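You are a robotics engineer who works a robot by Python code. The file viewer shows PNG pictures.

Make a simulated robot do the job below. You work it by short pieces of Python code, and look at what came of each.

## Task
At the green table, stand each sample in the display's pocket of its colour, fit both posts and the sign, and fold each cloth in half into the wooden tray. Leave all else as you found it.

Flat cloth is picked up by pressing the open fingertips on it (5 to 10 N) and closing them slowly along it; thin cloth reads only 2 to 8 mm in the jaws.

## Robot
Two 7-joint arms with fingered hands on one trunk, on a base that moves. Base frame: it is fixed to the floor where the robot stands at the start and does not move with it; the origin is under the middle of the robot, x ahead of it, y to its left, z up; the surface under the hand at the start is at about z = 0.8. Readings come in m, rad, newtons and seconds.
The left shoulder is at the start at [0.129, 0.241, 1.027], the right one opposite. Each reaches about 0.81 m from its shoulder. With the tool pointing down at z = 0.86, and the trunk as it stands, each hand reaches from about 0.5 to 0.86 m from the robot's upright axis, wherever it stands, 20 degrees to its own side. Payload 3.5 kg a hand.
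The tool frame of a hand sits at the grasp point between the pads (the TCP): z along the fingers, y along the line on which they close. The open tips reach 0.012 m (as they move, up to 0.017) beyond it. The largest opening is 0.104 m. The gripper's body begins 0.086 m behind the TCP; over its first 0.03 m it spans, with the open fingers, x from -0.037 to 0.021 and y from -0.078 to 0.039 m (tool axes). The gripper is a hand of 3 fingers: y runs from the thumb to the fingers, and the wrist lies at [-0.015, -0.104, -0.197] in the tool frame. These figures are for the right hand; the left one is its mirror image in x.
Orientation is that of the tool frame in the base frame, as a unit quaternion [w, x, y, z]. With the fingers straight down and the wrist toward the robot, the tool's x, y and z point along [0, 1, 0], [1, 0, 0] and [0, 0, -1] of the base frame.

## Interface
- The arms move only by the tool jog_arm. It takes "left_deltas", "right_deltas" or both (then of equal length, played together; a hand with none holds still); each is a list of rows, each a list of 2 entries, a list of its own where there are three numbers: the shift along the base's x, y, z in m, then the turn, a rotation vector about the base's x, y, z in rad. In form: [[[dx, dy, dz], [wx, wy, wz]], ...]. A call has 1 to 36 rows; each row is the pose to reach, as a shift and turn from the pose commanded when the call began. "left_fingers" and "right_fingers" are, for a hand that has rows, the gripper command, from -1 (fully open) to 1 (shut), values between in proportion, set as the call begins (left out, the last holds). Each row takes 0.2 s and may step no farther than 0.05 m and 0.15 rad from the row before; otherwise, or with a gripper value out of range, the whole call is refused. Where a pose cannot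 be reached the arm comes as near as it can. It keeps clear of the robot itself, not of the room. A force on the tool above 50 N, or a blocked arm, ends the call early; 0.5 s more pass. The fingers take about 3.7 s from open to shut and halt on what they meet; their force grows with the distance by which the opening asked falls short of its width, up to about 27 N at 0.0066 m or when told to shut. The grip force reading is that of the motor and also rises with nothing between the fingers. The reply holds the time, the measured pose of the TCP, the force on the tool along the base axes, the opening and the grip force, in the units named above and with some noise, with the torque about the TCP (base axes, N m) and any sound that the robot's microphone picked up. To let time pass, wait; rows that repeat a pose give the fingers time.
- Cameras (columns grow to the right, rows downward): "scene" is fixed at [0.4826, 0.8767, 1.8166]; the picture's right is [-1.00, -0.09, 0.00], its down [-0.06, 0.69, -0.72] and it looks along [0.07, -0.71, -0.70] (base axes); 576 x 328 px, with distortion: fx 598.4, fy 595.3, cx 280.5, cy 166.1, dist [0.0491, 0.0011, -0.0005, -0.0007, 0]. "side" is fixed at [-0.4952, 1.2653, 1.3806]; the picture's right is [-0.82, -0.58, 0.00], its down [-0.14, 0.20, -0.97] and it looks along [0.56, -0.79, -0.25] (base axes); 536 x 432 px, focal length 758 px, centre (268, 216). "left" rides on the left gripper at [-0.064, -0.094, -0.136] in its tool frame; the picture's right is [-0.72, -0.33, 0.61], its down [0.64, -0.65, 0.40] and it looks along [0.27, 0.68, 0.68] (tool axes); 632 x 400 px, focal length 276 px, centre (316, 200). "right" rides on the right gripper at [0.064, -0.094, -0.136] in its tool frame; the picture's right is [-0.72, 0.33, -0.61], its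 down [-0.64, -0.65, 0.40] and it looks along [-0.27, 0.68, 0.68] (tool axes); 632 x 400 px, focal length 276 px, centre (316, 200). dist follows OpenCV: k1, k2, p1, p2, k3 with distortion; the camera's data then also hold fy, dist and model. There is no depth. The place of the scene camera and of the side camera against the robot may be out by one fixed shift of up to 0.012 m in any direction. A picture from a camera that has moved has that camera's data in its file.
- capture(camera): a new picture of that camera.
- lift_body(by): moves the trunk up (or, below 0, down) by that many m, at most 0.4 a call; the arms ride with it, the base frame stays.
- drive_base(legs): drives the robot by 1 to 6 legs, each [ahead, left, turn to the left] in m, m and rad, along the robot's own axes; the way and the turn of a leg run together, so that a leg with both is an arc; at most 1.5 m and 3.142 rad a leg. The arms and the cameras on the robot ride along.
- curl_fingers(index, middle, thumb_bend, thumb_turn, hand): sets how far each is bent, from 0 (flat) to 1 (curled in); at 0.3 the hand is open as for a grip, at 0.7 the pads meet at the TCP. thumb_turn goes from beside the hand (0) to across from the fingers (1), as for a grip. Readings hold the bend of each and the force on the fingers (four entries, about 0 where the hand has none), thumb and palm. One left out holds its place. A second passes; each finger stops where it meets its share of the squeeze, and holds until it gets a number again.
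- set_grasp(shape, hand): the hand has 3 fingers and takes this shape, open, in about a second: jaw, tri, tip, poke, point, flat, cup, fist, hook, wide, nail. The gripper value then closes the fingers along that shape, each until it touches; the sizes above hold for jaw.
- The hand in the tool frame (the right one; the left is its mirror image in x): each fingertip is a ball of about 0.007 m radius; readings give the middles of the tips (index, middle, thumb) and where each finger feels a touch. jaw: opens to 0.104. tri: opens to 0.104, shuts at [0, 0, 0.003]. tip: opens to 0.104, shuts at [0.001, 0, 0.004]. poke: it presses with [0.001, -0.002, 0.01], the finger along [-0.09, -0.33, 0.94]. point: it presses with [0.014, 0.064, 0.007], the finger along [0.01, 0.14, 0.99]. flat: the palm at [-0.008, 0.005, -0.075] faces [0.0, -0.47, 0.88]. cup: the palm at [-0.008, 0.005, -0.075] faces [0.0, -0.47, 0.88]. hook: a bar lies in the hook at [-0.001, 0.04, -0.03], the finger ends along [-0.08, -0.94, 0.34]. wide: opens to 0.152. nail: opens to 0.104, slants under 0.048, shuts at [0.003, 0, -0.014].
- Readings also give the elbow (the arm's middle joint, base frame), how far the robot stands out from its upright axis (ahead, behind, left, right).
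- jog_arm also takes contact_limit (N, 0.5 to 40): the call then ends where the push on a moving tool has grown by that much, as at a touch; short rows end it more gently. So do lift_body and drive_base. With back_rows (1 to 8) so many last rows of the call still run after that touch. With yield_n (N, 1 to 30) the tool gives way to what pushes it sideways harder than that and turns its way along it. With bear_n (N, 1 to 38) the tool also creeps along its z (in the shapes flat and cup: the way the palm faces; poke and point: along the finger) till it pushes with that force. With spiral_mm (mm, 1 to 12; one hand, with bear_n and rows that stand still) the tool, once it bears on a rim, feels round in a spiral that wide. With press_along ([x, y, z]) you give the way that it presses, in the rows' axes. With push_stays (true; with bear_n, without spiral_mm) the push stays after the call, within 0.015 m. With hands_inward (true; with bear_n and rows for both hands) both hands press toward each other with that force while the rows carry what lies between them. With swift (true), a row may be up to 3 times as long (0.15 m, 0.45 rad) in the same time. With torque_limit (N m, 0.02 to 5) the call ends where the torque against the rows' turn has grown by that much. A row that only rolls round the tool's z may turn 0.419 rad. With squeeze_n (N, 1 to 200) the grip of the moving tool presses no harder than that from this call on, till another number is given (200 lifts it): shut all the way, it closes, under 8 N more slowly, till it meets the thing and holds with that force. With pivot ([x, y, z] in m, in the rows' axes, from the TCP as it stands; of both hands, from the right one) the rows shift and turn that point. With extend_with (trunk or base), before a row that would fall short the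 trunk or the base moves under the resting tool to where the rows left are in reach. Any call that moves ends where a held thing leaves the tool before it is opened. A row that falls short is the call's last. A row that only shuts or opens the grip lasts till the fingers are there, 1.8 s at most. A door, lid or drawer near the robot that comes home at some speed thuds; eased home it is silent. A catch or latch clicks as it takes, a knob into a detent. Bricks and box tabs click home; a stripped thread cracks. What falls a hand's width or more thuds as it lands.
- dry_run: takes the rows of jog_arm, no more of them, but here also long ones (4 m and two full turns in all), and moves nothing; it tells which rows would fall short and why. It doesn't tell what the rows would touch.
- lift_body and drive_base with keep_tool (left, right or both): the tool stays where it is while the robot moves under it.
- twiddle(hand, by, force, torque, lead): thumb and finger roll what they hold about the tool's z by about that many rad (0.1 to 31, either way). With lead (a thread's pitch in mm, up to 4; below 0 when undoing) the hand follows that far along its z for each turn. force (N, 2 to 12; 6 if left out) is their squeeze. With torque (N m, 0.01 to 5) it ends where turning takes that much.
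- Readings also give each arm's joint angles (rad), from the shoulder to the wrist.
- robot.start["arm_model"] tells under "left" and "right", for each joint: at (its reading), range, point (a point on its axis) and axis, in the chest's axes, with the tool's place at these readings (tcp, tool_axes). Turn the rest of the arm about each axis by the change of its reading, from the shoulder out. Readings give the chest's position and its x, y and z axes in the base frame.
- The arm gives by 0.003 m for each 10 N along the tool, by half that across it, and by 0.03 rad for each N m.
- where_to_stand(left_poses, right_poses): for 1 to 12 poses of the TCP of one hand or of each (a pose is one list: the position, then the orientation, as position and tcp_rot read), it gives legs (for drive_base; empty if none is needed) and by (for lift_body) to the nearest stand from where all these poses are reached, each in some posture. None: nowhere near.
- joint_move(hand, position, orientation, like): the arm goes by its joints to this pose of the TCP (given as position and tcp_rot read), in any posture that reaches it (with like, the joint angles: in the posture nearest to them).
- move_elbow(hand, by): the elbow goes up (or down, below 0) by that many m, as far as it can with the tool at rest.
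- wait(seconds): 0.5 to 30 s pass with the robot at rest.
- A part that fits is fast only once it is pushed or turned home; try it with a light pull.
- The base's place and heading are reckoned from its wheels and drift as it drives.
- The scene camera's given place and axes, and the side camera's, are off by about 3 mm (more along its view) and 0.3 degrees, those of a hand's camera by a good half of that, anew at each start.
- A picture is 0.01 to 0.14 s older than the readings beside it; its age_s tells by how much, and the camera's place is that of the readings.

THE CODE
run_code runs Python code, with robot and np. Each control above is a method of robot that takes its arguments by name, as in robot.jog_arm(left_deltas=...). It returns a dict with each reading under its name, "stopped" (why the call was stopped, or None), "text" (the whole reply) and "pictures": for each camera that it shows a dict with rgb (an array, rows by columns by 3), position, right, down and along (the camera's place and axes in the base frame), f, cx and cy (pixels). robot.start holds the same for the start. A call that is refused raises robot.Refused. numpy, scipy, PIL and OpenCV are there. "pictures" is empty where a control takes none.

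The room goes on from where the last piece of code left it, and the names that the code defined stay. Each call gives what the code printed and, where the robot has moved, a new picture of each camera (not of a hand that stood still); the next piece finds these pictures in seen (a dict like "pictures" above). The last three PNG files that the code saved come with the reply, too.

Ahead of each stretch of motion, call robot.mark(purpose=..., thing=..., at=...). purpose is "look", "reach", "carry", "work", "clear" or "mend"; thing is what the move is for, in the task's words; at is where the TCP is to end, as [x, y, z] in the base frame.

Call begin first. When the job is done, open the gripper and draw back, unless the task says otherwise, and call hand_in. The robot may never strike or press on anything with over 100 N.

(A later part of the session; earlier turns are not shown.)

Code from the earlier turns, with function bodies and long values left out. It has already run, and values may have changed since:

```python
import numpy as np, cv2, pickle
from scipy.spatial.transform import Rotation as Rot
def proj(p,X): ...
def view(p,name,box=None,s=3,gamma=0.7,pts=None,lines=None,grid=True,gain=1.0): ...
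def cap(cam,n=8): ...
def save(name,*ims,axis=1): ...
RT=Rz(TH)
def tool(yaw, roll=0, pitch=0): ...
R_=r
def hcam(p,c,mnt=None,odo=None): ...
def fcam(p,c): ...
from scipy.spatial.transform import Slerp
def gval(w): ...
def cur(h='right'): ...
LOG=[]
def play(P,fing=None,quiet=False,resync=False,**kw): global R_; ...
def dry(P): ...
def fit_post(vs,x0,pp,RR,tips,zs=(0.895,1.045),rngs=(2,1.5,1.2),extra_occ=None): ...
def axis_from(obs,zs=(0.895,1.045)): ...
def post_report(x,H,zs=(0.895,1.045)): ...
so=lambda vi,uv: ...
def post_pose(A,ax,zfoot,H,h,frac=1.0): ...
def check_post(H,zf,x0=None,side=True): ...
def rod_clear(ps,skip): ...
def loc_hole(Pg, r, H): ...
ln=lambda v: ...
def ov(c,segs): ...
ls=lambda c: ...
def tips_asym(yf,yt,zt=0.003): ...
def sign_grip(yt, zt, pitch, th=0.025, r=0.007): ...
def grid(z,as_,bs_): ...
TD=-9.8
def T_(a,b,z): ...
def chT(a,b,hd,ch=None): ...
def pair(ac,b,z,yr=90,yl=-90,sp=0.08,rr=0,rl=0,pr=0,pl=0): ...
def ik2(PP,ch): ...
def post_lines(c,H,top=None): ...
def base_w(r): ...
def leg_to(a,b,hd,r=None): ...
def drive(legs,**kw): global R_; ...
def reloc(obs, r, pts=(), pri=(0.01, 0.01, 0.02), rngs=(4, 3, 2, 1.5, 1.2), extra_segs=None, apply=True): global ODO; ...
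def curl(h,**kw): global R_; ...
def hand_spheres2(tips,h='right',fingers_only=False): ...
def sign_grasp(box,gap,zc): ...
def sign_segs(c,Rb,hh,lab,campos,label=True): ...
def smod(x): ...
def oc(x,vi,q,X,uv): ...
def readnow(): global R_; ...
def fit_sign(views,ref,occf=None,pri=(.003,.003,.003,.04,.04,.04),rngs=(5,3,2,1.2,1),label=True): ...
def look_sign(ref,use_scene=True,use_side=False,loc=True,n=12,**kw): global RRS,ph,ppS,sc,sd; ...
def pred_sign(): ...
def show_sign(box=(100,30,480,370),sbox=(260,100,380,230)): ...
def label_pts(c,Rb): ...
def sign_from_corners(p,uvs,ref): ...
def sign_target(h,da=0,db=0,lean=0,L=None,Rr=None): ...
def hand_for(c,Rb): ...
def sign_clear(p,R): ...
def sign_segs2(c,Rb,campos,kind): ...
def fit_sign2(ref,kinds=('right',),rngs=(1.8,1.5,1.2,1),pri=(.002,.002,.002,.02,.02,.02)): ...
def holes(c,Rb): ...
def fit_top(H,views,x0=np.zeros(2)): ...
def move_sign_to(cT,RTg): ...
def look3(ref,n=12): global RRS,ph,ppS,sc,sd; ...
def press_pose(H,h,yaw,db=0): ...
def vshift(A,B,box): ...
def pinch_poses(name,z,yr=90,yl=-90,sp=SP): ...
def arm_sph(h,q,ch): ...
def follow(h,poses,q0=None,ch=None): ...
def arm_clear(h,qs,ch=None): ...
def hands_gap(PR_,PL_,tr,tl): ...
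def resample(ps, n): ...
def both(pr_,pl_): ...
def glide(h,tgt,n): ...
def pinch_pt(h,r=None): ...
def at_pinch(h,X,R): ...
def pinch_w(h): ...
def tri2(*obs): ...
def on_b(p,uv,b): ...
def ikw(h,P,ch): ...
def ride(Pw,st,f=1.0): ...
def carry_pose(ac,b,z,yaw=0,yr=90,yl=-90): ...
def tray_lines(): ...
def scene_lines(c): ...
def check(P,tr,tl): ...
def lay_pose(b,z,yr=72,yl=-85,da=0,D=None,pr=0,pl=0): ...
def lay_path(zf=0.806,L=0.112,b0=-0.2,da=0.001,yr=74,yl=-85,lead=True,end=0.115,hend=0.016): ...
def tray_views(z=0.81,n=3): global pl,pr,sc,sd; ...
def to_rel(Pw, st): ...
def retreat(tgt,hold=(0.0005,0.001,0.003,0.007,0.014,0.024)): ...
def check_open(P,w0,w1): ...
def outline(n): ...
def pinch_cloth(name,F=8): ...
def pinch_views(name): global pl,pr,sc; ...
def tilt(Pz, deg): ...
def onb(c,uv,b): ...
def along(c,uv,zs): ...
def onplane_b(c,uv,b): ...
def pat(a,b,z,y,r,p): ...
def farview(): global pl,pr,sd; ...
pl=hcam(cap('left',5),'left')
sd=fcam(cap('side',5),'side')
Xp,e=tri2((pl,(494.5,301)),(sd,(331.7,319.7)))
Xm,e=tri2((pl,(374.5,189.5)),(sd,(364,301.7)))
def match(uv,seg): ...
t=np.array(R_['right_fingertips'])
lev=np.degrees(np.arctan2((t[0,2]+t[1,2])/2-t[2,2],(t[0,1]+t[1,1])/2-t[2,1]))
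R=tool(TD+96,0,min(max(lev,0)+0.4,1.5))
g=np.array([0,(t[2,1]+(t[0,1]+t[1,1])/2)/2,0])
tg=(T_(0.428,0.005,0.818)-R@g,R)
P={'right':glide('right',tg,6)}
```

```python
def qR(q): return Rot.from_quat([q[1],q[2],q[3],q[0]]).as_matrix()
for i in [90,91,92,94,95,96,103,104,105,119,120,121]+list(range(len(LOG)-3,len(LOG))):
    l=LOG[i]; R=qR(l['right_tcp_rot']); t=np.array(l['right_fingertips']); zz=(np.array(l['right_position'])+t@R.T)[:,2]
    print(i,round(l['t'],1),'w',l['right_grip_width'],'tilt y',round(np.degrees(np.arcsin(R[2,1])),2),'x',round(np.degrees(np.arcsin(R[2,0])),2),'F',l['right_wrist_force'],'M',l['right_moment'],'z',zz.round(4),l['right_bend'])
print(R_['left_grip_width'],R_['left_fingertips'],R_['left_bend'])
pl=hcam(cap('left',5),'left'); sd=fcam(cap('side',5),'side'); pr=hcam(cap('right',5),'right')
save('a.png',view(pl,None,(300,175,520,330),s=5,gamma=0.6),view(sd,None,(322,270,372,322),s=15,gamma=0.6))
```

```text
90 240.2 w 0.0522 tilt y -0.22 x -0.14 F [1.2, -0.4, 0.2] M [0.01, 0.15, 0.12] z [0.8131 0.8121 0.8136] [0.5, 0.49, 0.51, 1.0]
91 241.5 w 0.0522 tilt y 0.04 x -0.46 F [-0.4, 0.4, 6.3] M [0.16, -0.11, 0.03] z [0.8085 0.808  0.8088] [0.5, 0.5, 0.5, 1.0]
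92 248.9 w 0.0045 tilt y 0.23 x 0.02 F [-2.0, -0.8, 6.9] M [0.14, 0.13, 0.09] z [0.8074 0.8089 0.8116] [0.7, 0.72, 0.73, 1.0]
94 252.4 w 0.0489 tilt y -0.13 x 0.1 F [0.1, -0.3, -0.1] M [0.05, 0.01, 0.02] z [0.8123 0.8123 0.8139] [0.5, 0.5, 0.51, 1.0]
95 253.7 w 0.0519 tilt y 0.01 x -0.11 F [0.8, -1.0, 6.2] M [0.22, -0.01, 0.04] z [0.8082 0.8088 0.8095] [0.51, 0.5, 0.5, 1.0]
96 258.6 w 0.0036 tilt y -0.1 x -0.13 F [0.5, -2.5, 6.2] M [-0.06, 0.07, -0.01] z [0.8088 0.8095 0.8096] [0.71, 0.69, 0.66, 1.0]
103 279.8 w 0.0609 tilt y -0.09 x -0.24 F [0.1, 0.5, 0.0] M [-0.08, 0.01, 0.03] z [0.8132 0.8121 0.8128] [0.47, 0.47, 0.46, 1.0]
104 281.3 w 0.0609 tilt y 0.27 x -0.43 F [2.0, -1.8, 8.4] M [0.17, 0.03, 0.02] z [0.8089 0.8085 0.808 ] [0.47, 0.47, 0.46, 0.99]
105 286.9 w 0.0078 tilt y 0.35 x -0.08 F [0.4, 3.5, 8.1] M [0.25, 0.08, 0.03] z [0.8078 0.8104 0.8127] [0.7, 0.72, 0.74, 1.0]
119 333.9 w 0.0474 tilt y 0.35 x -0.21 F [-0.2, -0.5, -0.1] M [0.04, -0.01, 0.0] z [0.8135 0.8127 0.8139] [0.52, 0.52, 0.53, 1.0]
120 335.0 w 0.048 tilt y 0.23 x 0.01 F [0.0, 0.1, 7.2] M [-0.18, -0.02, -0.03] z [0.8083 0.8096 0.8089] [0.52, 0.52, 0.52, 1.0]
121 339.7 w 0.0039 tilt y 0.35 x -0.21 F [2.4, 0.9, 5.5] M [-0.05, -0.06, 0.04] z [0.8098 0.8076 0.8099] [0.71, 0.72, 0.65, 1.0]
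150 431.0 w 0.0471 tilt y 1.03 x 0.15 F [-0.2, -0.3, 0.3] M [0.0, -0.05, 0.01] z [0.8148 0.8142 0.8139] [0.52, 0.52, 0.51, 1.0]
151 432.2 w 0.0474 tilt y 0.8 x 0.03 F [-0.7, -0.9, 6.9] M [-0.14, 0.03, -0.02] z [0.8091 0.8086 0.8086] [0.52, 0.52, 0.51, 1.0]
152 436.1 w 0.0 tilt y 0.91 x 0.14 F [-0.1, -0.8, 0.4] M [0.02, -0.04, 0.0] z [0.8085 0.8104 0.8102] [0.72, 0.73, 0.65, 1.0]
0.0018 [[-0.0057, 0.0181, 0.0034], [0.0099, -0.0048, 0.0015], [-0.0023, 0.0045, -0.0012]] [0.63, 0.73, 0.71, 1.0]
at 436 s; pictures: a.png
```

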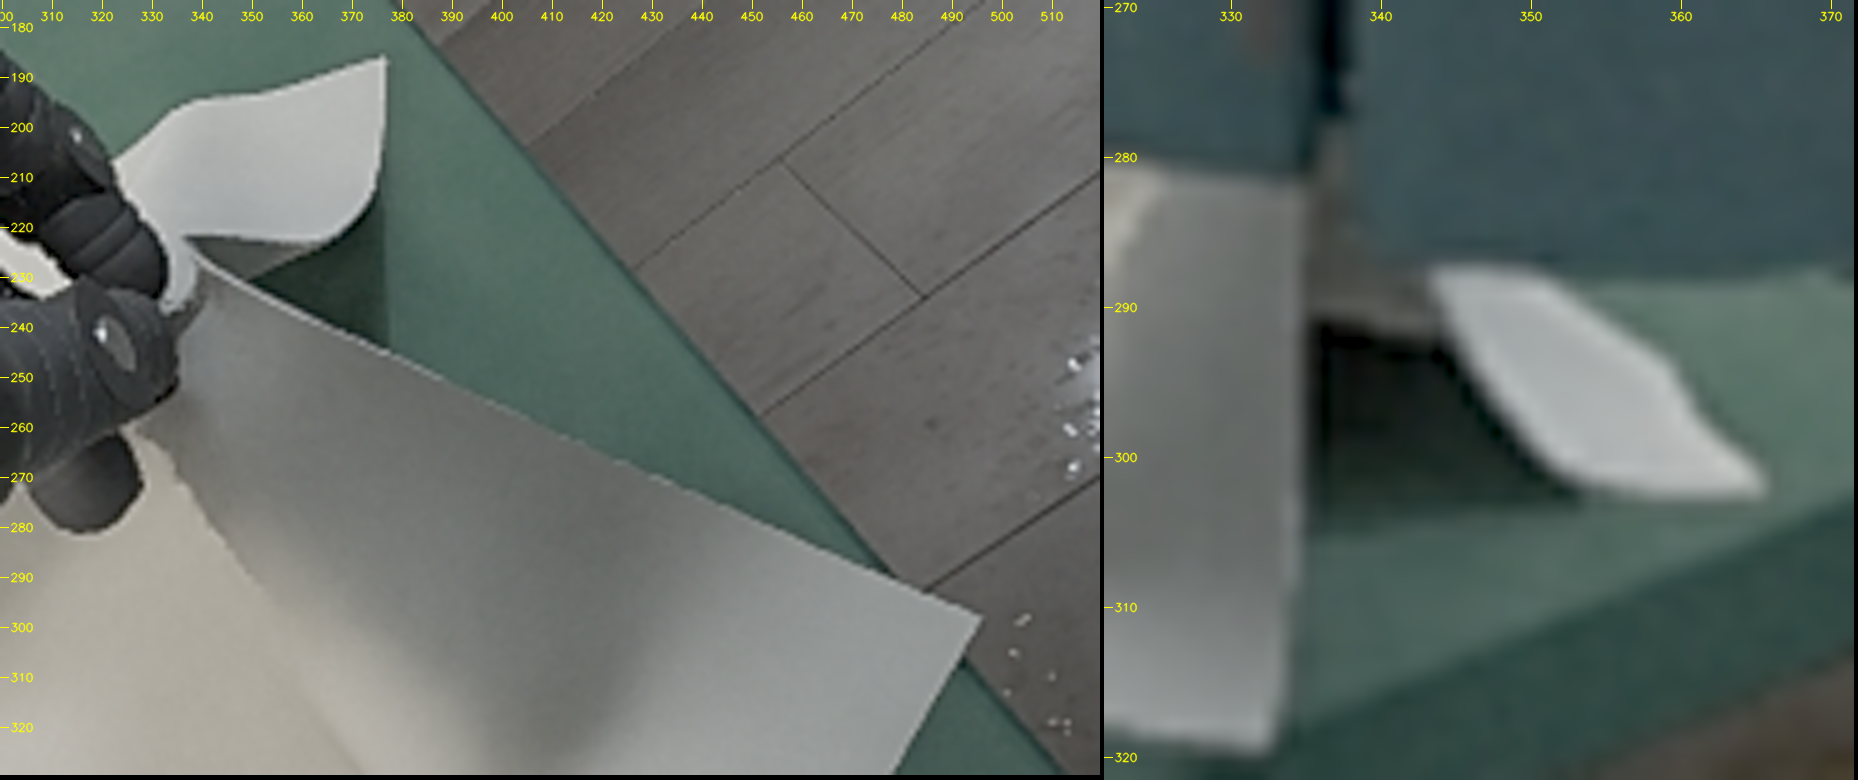

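```python
def match2(uv,poly):
    poly=np.array(poly,float); best=None
    for i in range(len(poly)-1):
        for t in np.linspace(0,1,60):
            q=poly[i]+t*(poly[i+1]-poly[i]); X,e=tri2((pl,uv),(sd,q)); r=np.abs(np.array(e)).sum()
            if best is None or r<best[0]: best=(r,q,X)
    return best
pm=[(366,302.5),(353,302),(349,299),(345,293),(343,287.5),(339,280),(336,273),(334,266)]
pts=[]
for uv in[(377,186),(376.5,202),(375,213),(370,219.5),(364,222.5),(350,222),(337,222)]:
    r,q,X=match2(uv,pm); pts.append(X); print(uv,round(r,2),q.round(1),(X@RT).round(4))
print('minus',np.linalg.norm(np.diff(pts,axis=0),axis=1).sum())
pp=[(332.5,320),(334,308),(335,295),(335,282),(335,266)]
pts=[]
for uv in[(496,298.5),(460,282),(430,269),(400,256),(370,241),(347,230),(337,222)]:
    r,q,X=match2(uv,pp); pts.append(X); print(uv,round(r,2),q.round(1),(X@RT).round(4))
print('plus',np.linalg.norm(np.diff(pts,axis=0),axis=1).sum())
along(pl,(337,222),(0.85,0.86,0.87,0.88,0.89))
print(proj(sd,np.array([T_(0.2658,-0.0116,0.8686)])))
```

```text
(377, 186) 0.0 [365.3 302.5] [ 0.2257 -0.0641  0.8025]
(376.5, 202) 0.0 [357.4 302.2] [ 0.2349 -0.0484  0.805 ]
(375, 213) 0.0 [352.1 301.3] [ 0.2413 -0.0384  0.8078]
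(370, 219.5) 0.0 [347.6 296.9] [ 0.2461 -0.0285  0.8193]
(364, 222.5) 0.0 [343.2 288.2] [ 0.2466 -0.0138  0.8425]
(350, 222) 0.0 [344.3 291. ] [ 0.2595 -0.0335  0.8277]
(337, 222) 0.0 [342.7 286.9] [ 0.2672 -0.0372  0.8342]
minus 0.11237731826993483
(496, 298.5) 2.8 [332.5 320. ] [0.2123 0.0621 0.8024]
(460, 282) 0.0 [333.2 314.3] [0.2231 0.0453 0.807 ]
(430, 269) 0.0 [334.2 305.6] [0.2319 0.0323 0.8201]
(400, 256) 0.0 [334.9 295.7] [0.2403 0.0204 0.8364]
(370, 241) 0.0 [335.  280.6] [0.2445 0.0163 0.8671]
(347, 230) 0.1 [335.  271.4] [0.2478 0.013  0.8856]
(337, 222) 0.8 [335. 266.] [0.2467 0.0142 0.898 ]
plus 0.12557717062165813
   [ 0.2621 -0.0245  0.85  ]
   [ 0.2588 -0.0165  0.86  ]
   [ 0.2556 -0.0085  0.87  ]
   [ 0.2523 -0.0005  0.88  ]
   [0.2491 0.0075 0.89  ]
[[335.8259 274.5419]]
at 436 s; pictures: none, as the robot has not moved
```

```python
R=tool(TD+94,0,0.3)
tg=(T_(0.428,-0.0185,0.8185),R)
p,R0=cur('right')
Sl=Slerp([0,1],Rot.from_matrix([R0,R]))
way=[(0,0.005),(0.03,0.013),(0.12,0.019),(0.27,0.023),(0.45,0.024),(0.63,0.024),(0.79,0.022),(0.91,0.018),(0.98,0.013),(1,0.009),(1,0.0074)]
ps=[(np.r_[(p+(tg[0]-p)*u)[:2],p[2]+z],Sl(u).as_matrix()) for u,z in way]
robot.mark(purpose='mend',thing='white cloth',at=[float(x) for x in tg[0]])
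play({'right':ps[:2]},resync=True,quiet=True)
play({'right':ps[2:]},{'right':gval(0.048)})
play({'right':[cur('right')]*5},bear_n=6)
pinch_views('white')
```

```text
right err mm [ 0.  -0.5 -0.4] deg [-0.31 -0.2  -0.15]
t 439.2 stopped None
right p [0.4199, -0.1014, 0.8181] F [-0.5, 0.1, 0.7] M [-0.08, -0.07, -0.02] w 0.048 gf 0.0 bend [0.51, 0.52, 0.51, 1.0] ff [0.0, 0.0, 0.1, 0.1, 0.0, 0.1]
right joints allow a turn about the tool's z of: [1.92, -1.222]
right err mm [-0.3  0.2 -6.5] deg [-0.21 -0.43 -0.04]
t 440.6 stopped None
right p [0.4196, -0.1007, 0.812] F [-0.2, -0.1, 7.5] M [-0.04, -0.03, 0.01] w 0.0483 gf 0.1 bend [0.51, 0.52, 0.51, 1.0] ff [0.0, 0.0, 0.0, 0.1, 0.1, 0.0]
right joints allow a turn about the tool's z of: [1.92, -1.396]
at 441 s; pictures: scene, right, side, a.png, b.png
```

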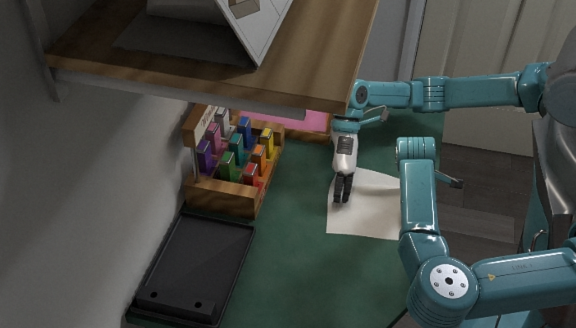

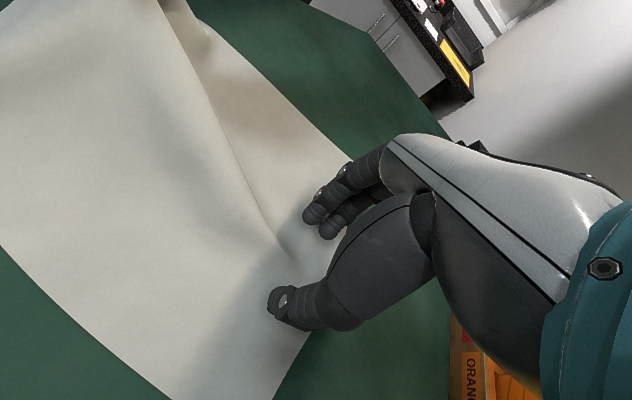

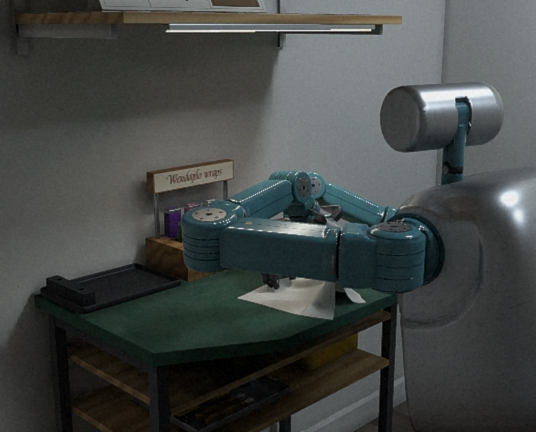

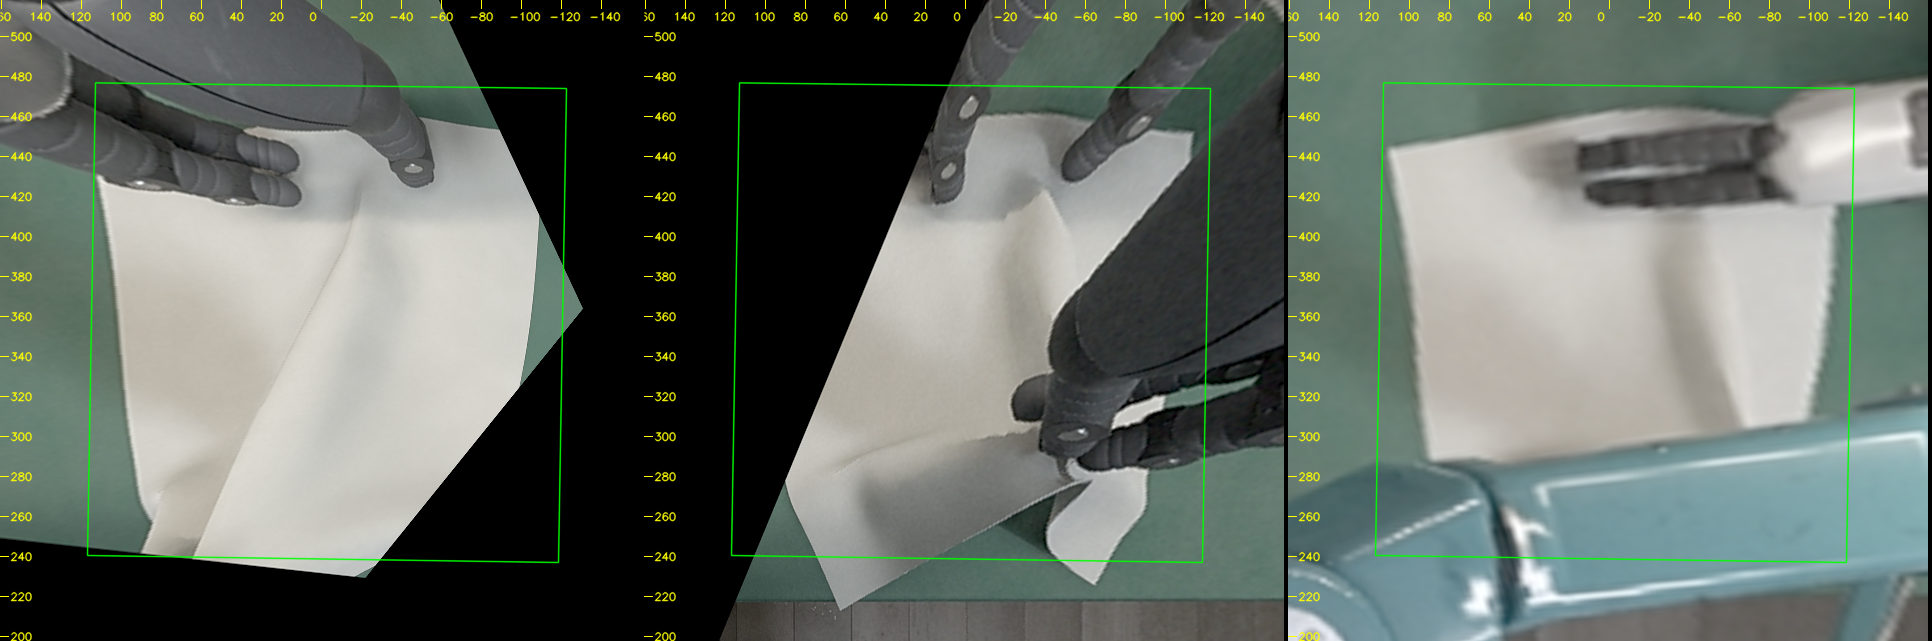

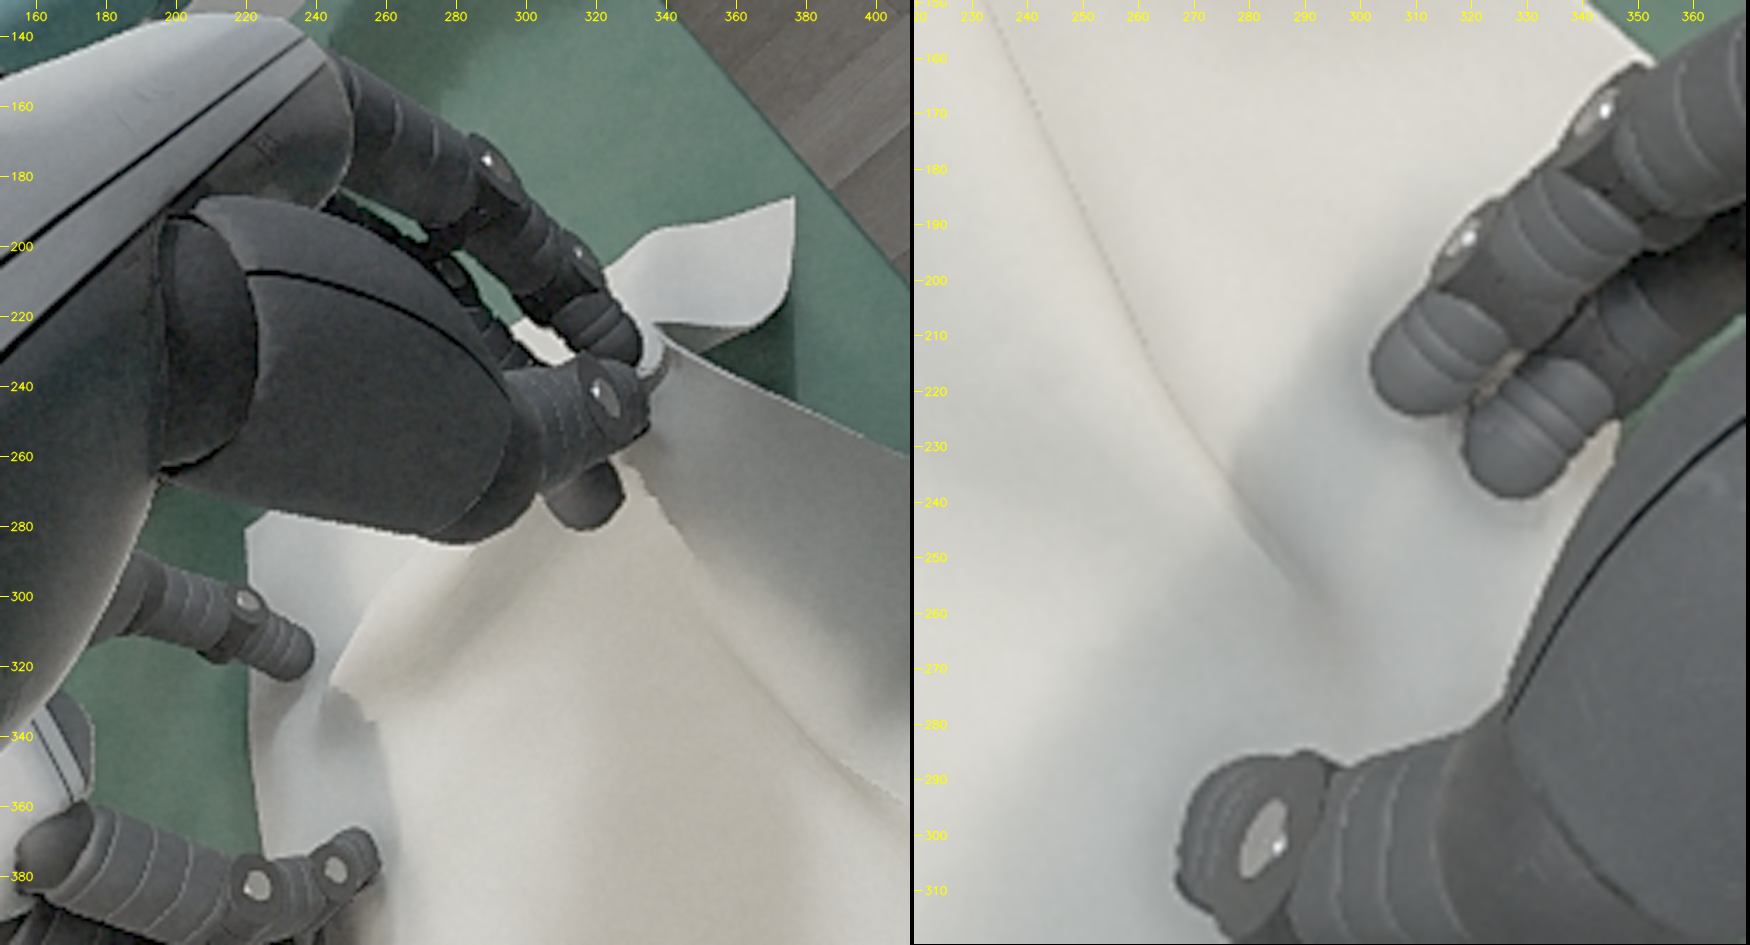

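```python
robot.mark(purpose='work',thing='white cloth',at=[float(x) for x in cur('right')[0]])
play({'right':[cur('right')]*10},{'right':1},bear_n=6,squeeze_n=15)
print(R_['right_fingertips'])
pinch_views('white')
```

```text
right err mm [ 0.4 -1.3 -0.6] deg [-0.11  0.12 -0.  ]
t 445.3 stopped None
right p [0.42, -0.102, 0.8114] F [0.6, -0.9, 4.5] M [-0.05, -0.06, -0.03] w 0.0012 gf 15.0 bend [0.72, 0.72, 0.64, 1.0] ff [0.0, 0.0, 0.0, 0.1, 0.0, 0.0]
right joints allow a turn about the tool's z of: [1.92, -1.396]
[[0.0061, 0.001, 0.0021], [-0.0114, -0.0019, 0.0028], [0.002, -0.0133, 0.0025]]
at 446 s; pictures: scene, right, side, a.png, b.png
```

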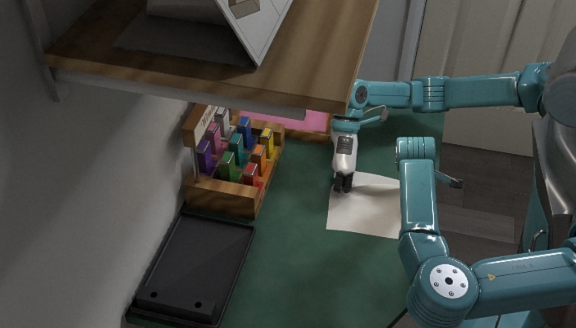

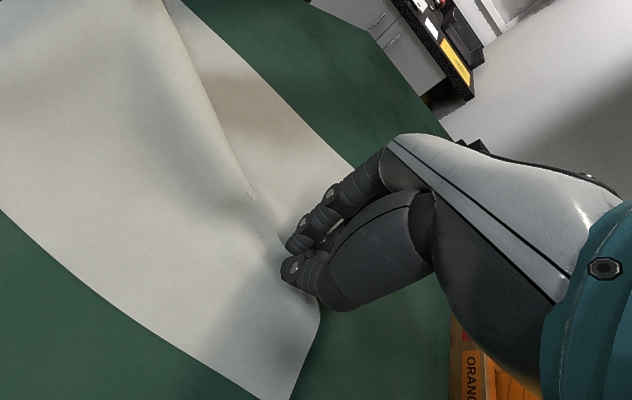

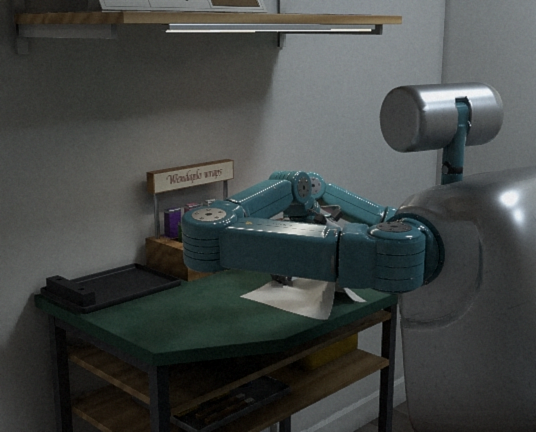

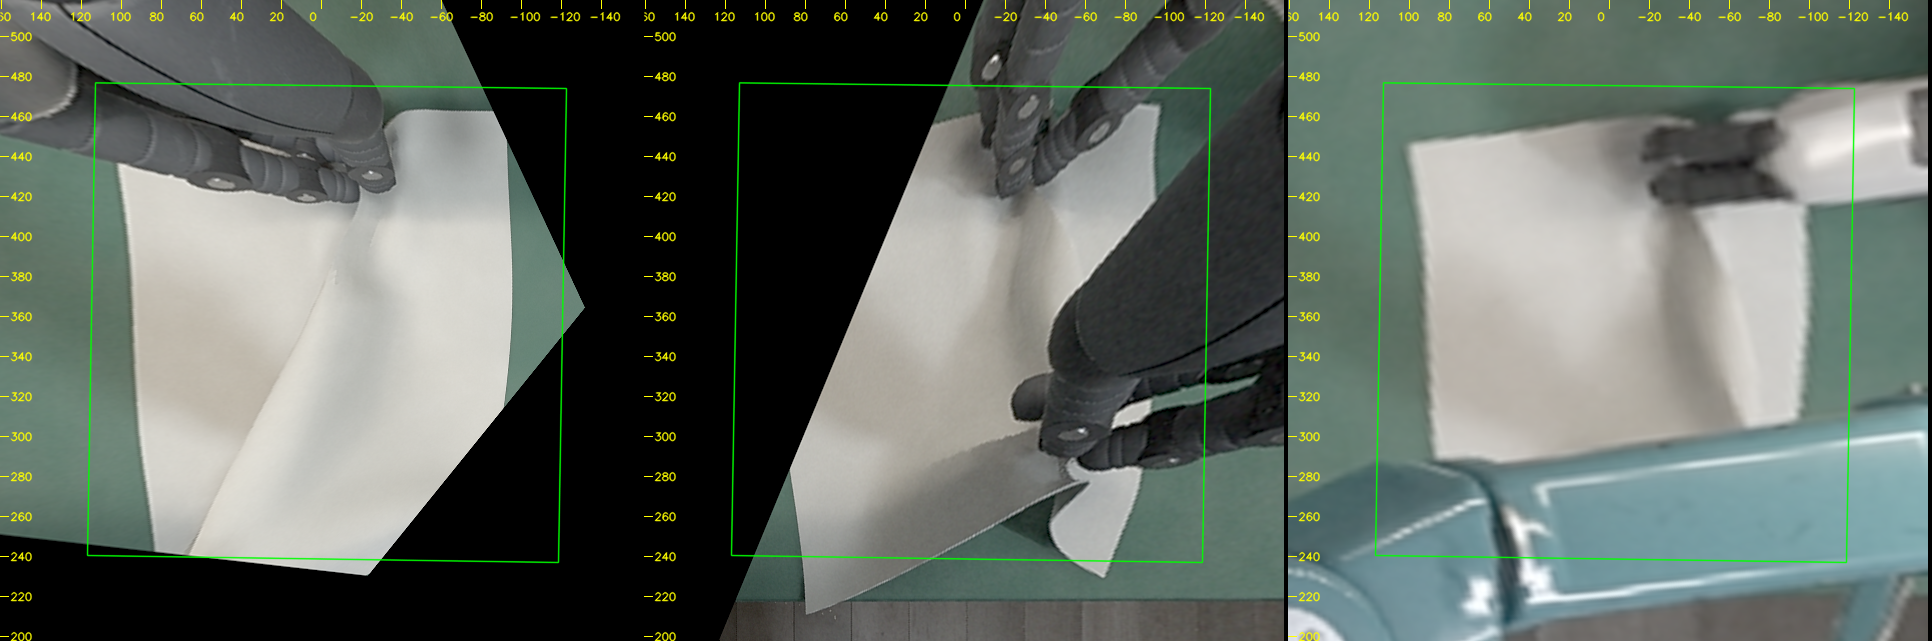

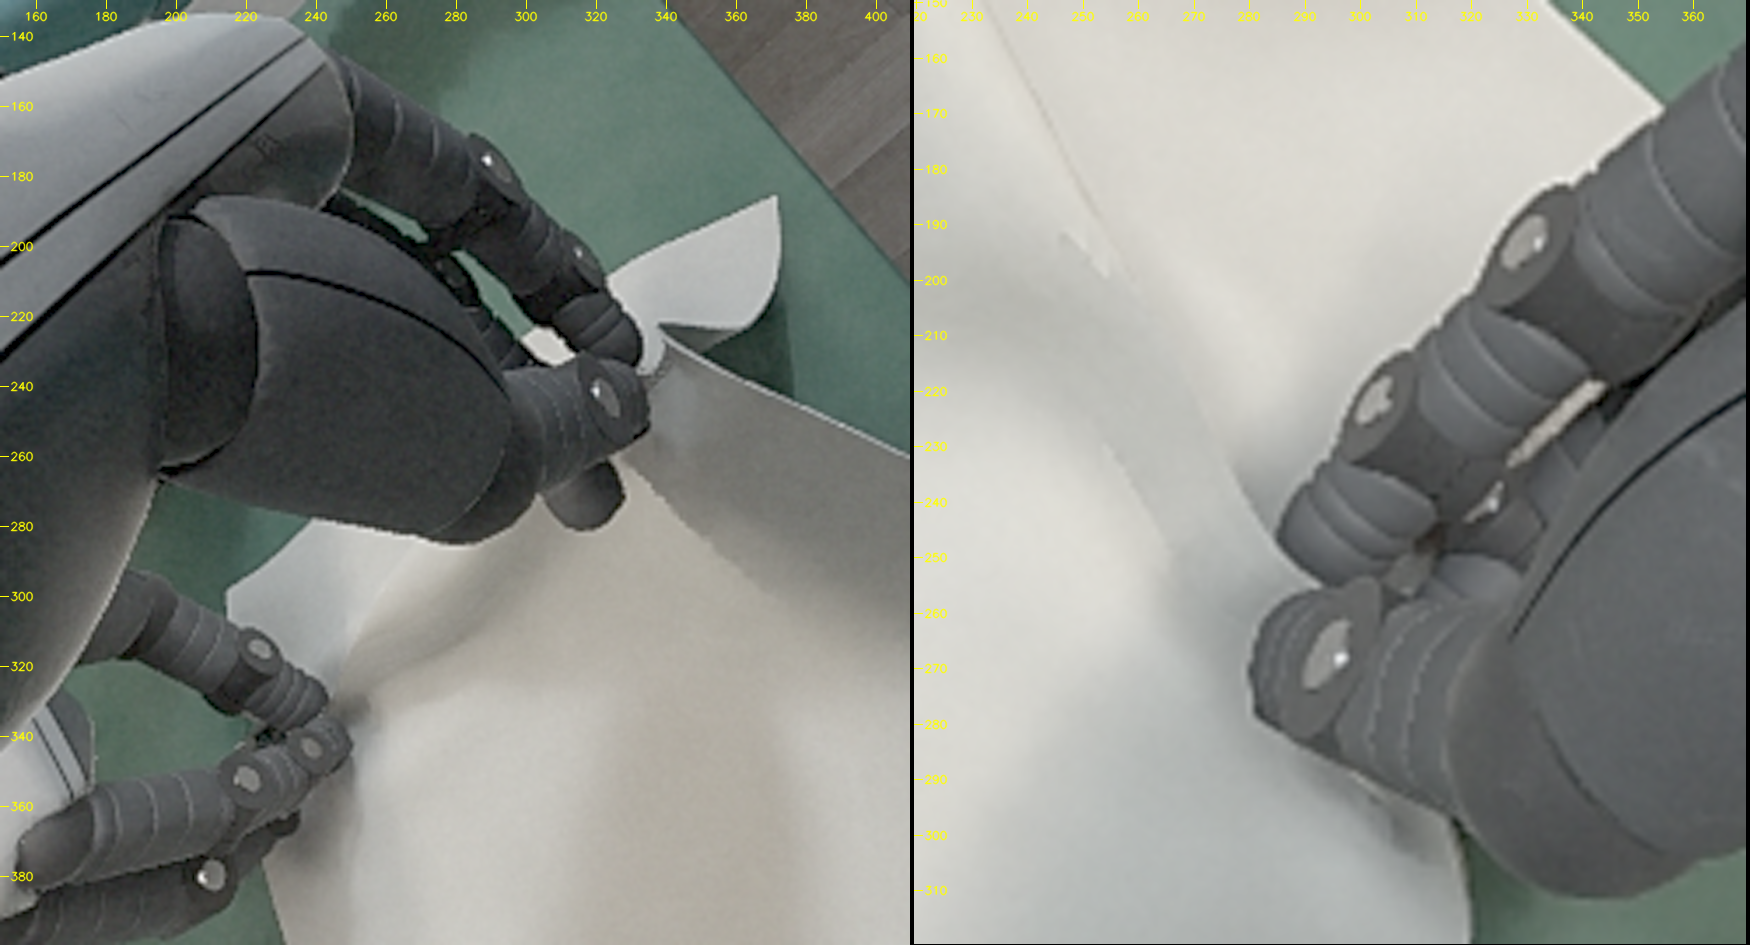

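```python
p,R=cur('right')
robot.mark(purpose='carry',thing='white cloth',at=[float(x) for x in p+[0,0,0.06]])
play({'right':[(p+T_(0,0.012*(z/0.062)**2,z),R) for z in (0.002,0.007,0.014,0.023,0.033,0.043,0.052,0.059,0.062)]},resync=True)
print(R_['right_fingertips'])
pinch_views('white')
```

```text
right err mm [-0.7  1.  -2.2] deg [0.01 0.11 0.  ]
t 447.8 stopped None
right p [0.4214, -0.0892, 0.8712] F [0.2, -0.4, -1.1] M [0.13, 0.02, 0.0] w 0.0009 gf 15.0 bend [0.72, 0.73, 0.64, 1.0] ff [0.0, 0.0, 0.1, 0.1, 0.0, 0.0]
right joints allow a turn about the tool's z of: [1.571, -1.047]
[[0.006, 0.0009, 0.0033], [-0.0107, -0.0027, 0.0028], [0.0015, -0.0127, 0.0016]]
at 448 s; pictures: scene, right, side, a.png, b.png
```

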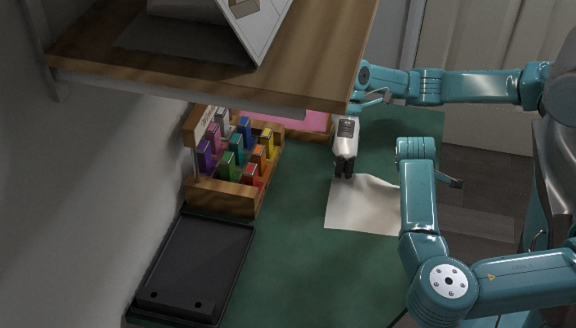

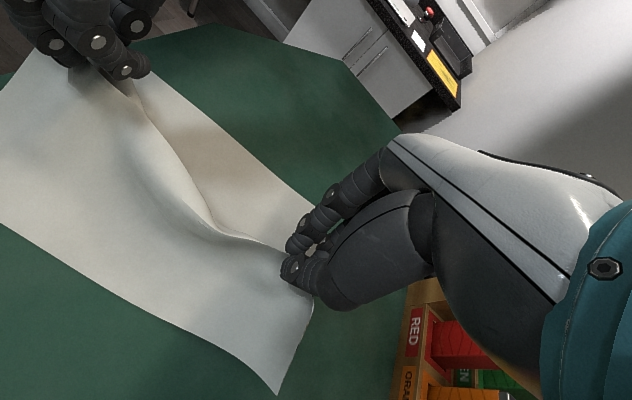

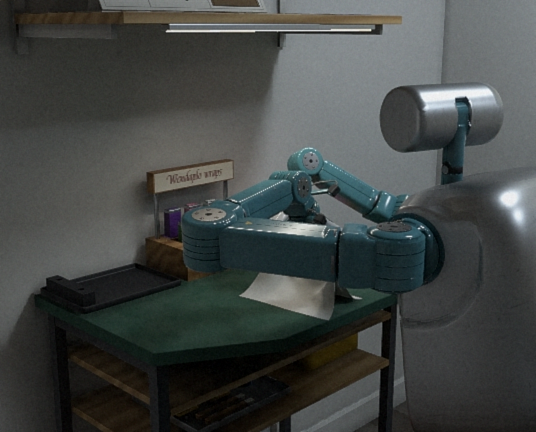

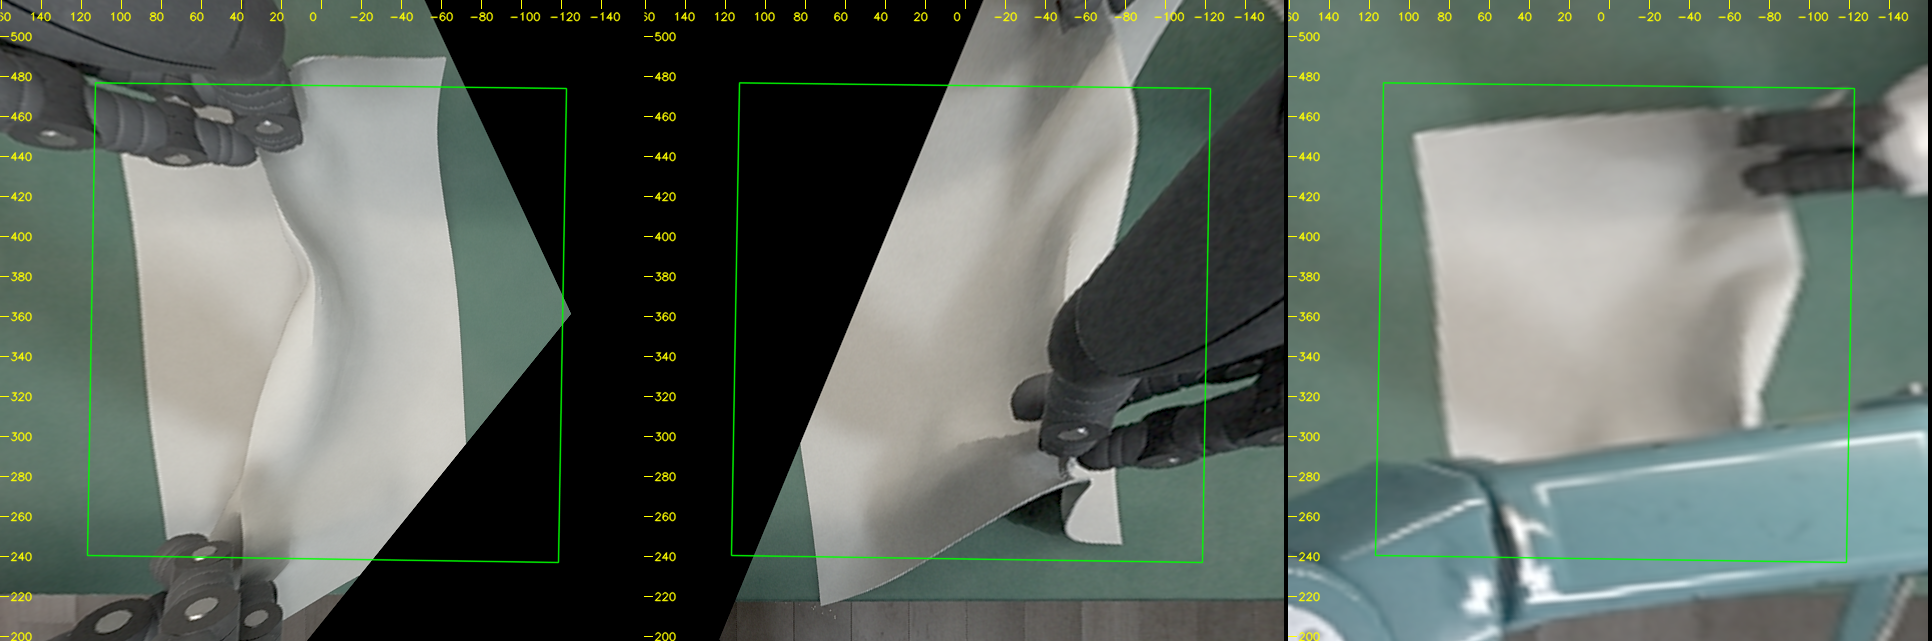

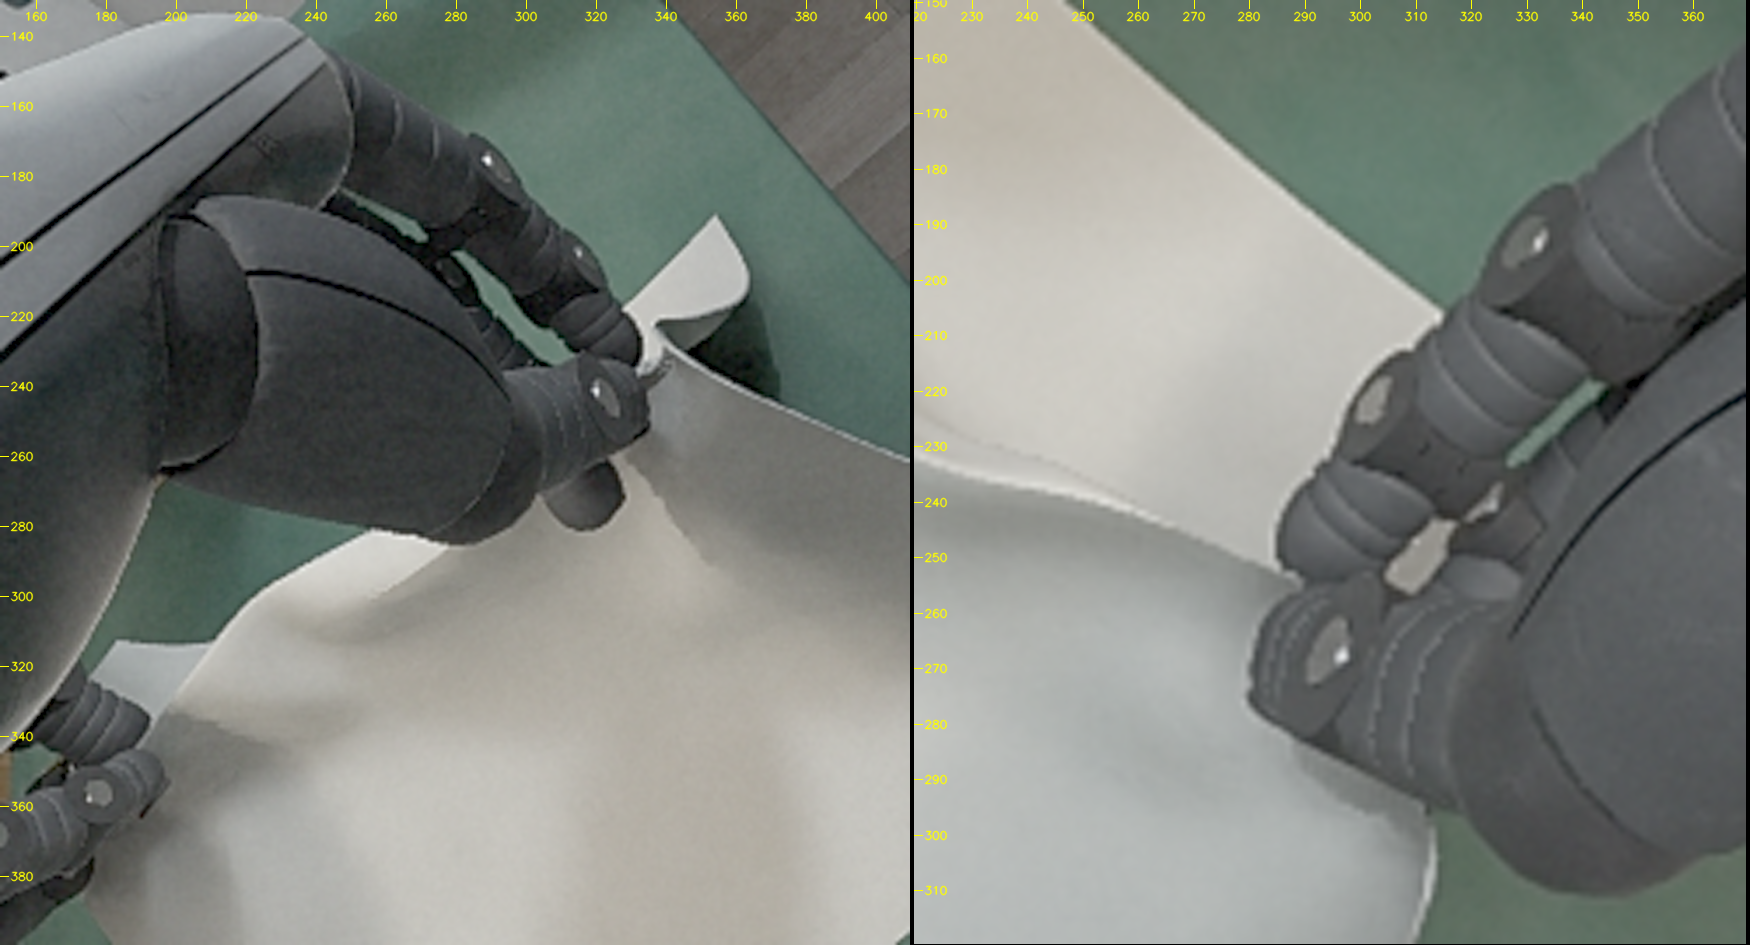

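```python
def pp_(h):
    t=np.array(R_[h+'_fingertips']); return (t[0]+t[2])/2
G_={h:pp_(h) for h in('right','left')}; print(G_)
pw={h:pinch_w(h)@RT for h in G_}; print(pw,np.linalg.norm(pw['right']-pw['left']))
tr=np.array(R_['right_fingertips']); tl=np.array(R_['left_fingertips'])*[-1,1,1]
Dp=0.167
tg=carry_pose(0.362,-0.02,1.0,yaw=0,yr=88,yl=-88)
n=13; P={}
for h in tg:
    p0,R0=cur(h); u=np.linspace(0,1,n+1)[1:]; s=u*u*(3-2*u); s2=s**1.4; Sl=Slerp([0,1],Rot.from_matrix([R0,tg[h][1]]))
    d=tg[h][0]-p0
    P[h]=[(p0+d*[x2,x2,x],Sl(x2).as_matrix()) for x,x2 in zip(s,s2)]
check(P,tr,tl)
robot.mark(purpose='carry',thing='white cloth',at=[float(x) for x in tg['right'][0]])
play(P)
pr=hcam(cap('right',3),'right'); pl=hcam(cap('left',3),'left'); sd=fcam(cap('side',3),'side'); sc=fcam(cap('scene',3),'scene')
save('a.png',view(pr,None,(0,0,400,400),s=2.3,gamma=0.8),view(pl,None,(130,130,530,400),s=2.3,gamma=0.7))
save('b.png',view(sd,None,(240,190,390,320),s=6,gamma=0.6),view(sc,None,(300,90,440,220),s=6,gamma=0.7))
```

```text
{'right': array([ 0.0037, -0.0059,  0.0024]), 'left': array([-0.004 ,  0.0113,  0.0011])}
{'right': array([ 0.4242, -0.0129,  0.8687]), 'left': array([ 0.2676, -0.0048,  0.8709])} 0.15675965916861856
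13 right ((104.2, 'shelf', 'flange'), 12) left ((131.5, 'shelf', 'flange'), 12) gap 0.099
right 0.0001 [ 1.8   0.25 -0.72  1.23  1.51 -1.75 -0.49] (74, 'table', 0)
left 0.0001 [ 2.12  0.38 -1.28  1.79  1.98 -1.24 -0.14] (126, 'shelf', 12)
every row is in reach
right err mm [ 0.1  0.2 -0.3] deg [ 0.11 -0.01 -0.01]
left err mm [0.2 0.6 0.2] deg [ 0.11 -0.01 -0.1 ]
t 451.0 stopped None
right p [0.4419, -0.1002, 1.0021] F [0.2, 0.6, -0.8] M [-0.05, 0.04, 0.0] w 0.0009 gf 15.3 bend [0.72, 0.73, 0.64, 1.0] ff [0.1, 0.0, 0.0, 0.0, 0.1, 0.1]
left p [0.2781, -0.0654, 1.0013] F [-0.1, -0.3, 0.5] M [0.08, -0.03, -0.03] w 0.0018 gf 15.1 bend [0.63, 0.73, 0.71, 1.0] ff [0.0, 0.0, 0.1, 0.0, 0.1, 0.0]
left joints allow a turn about the tool's z of: [1.745, -3.491] | right joints allow a turn about the tool's z of: [2.967, -0.698]
at 452 s; pictures: scene, right, left, side, a.png, b.png
```

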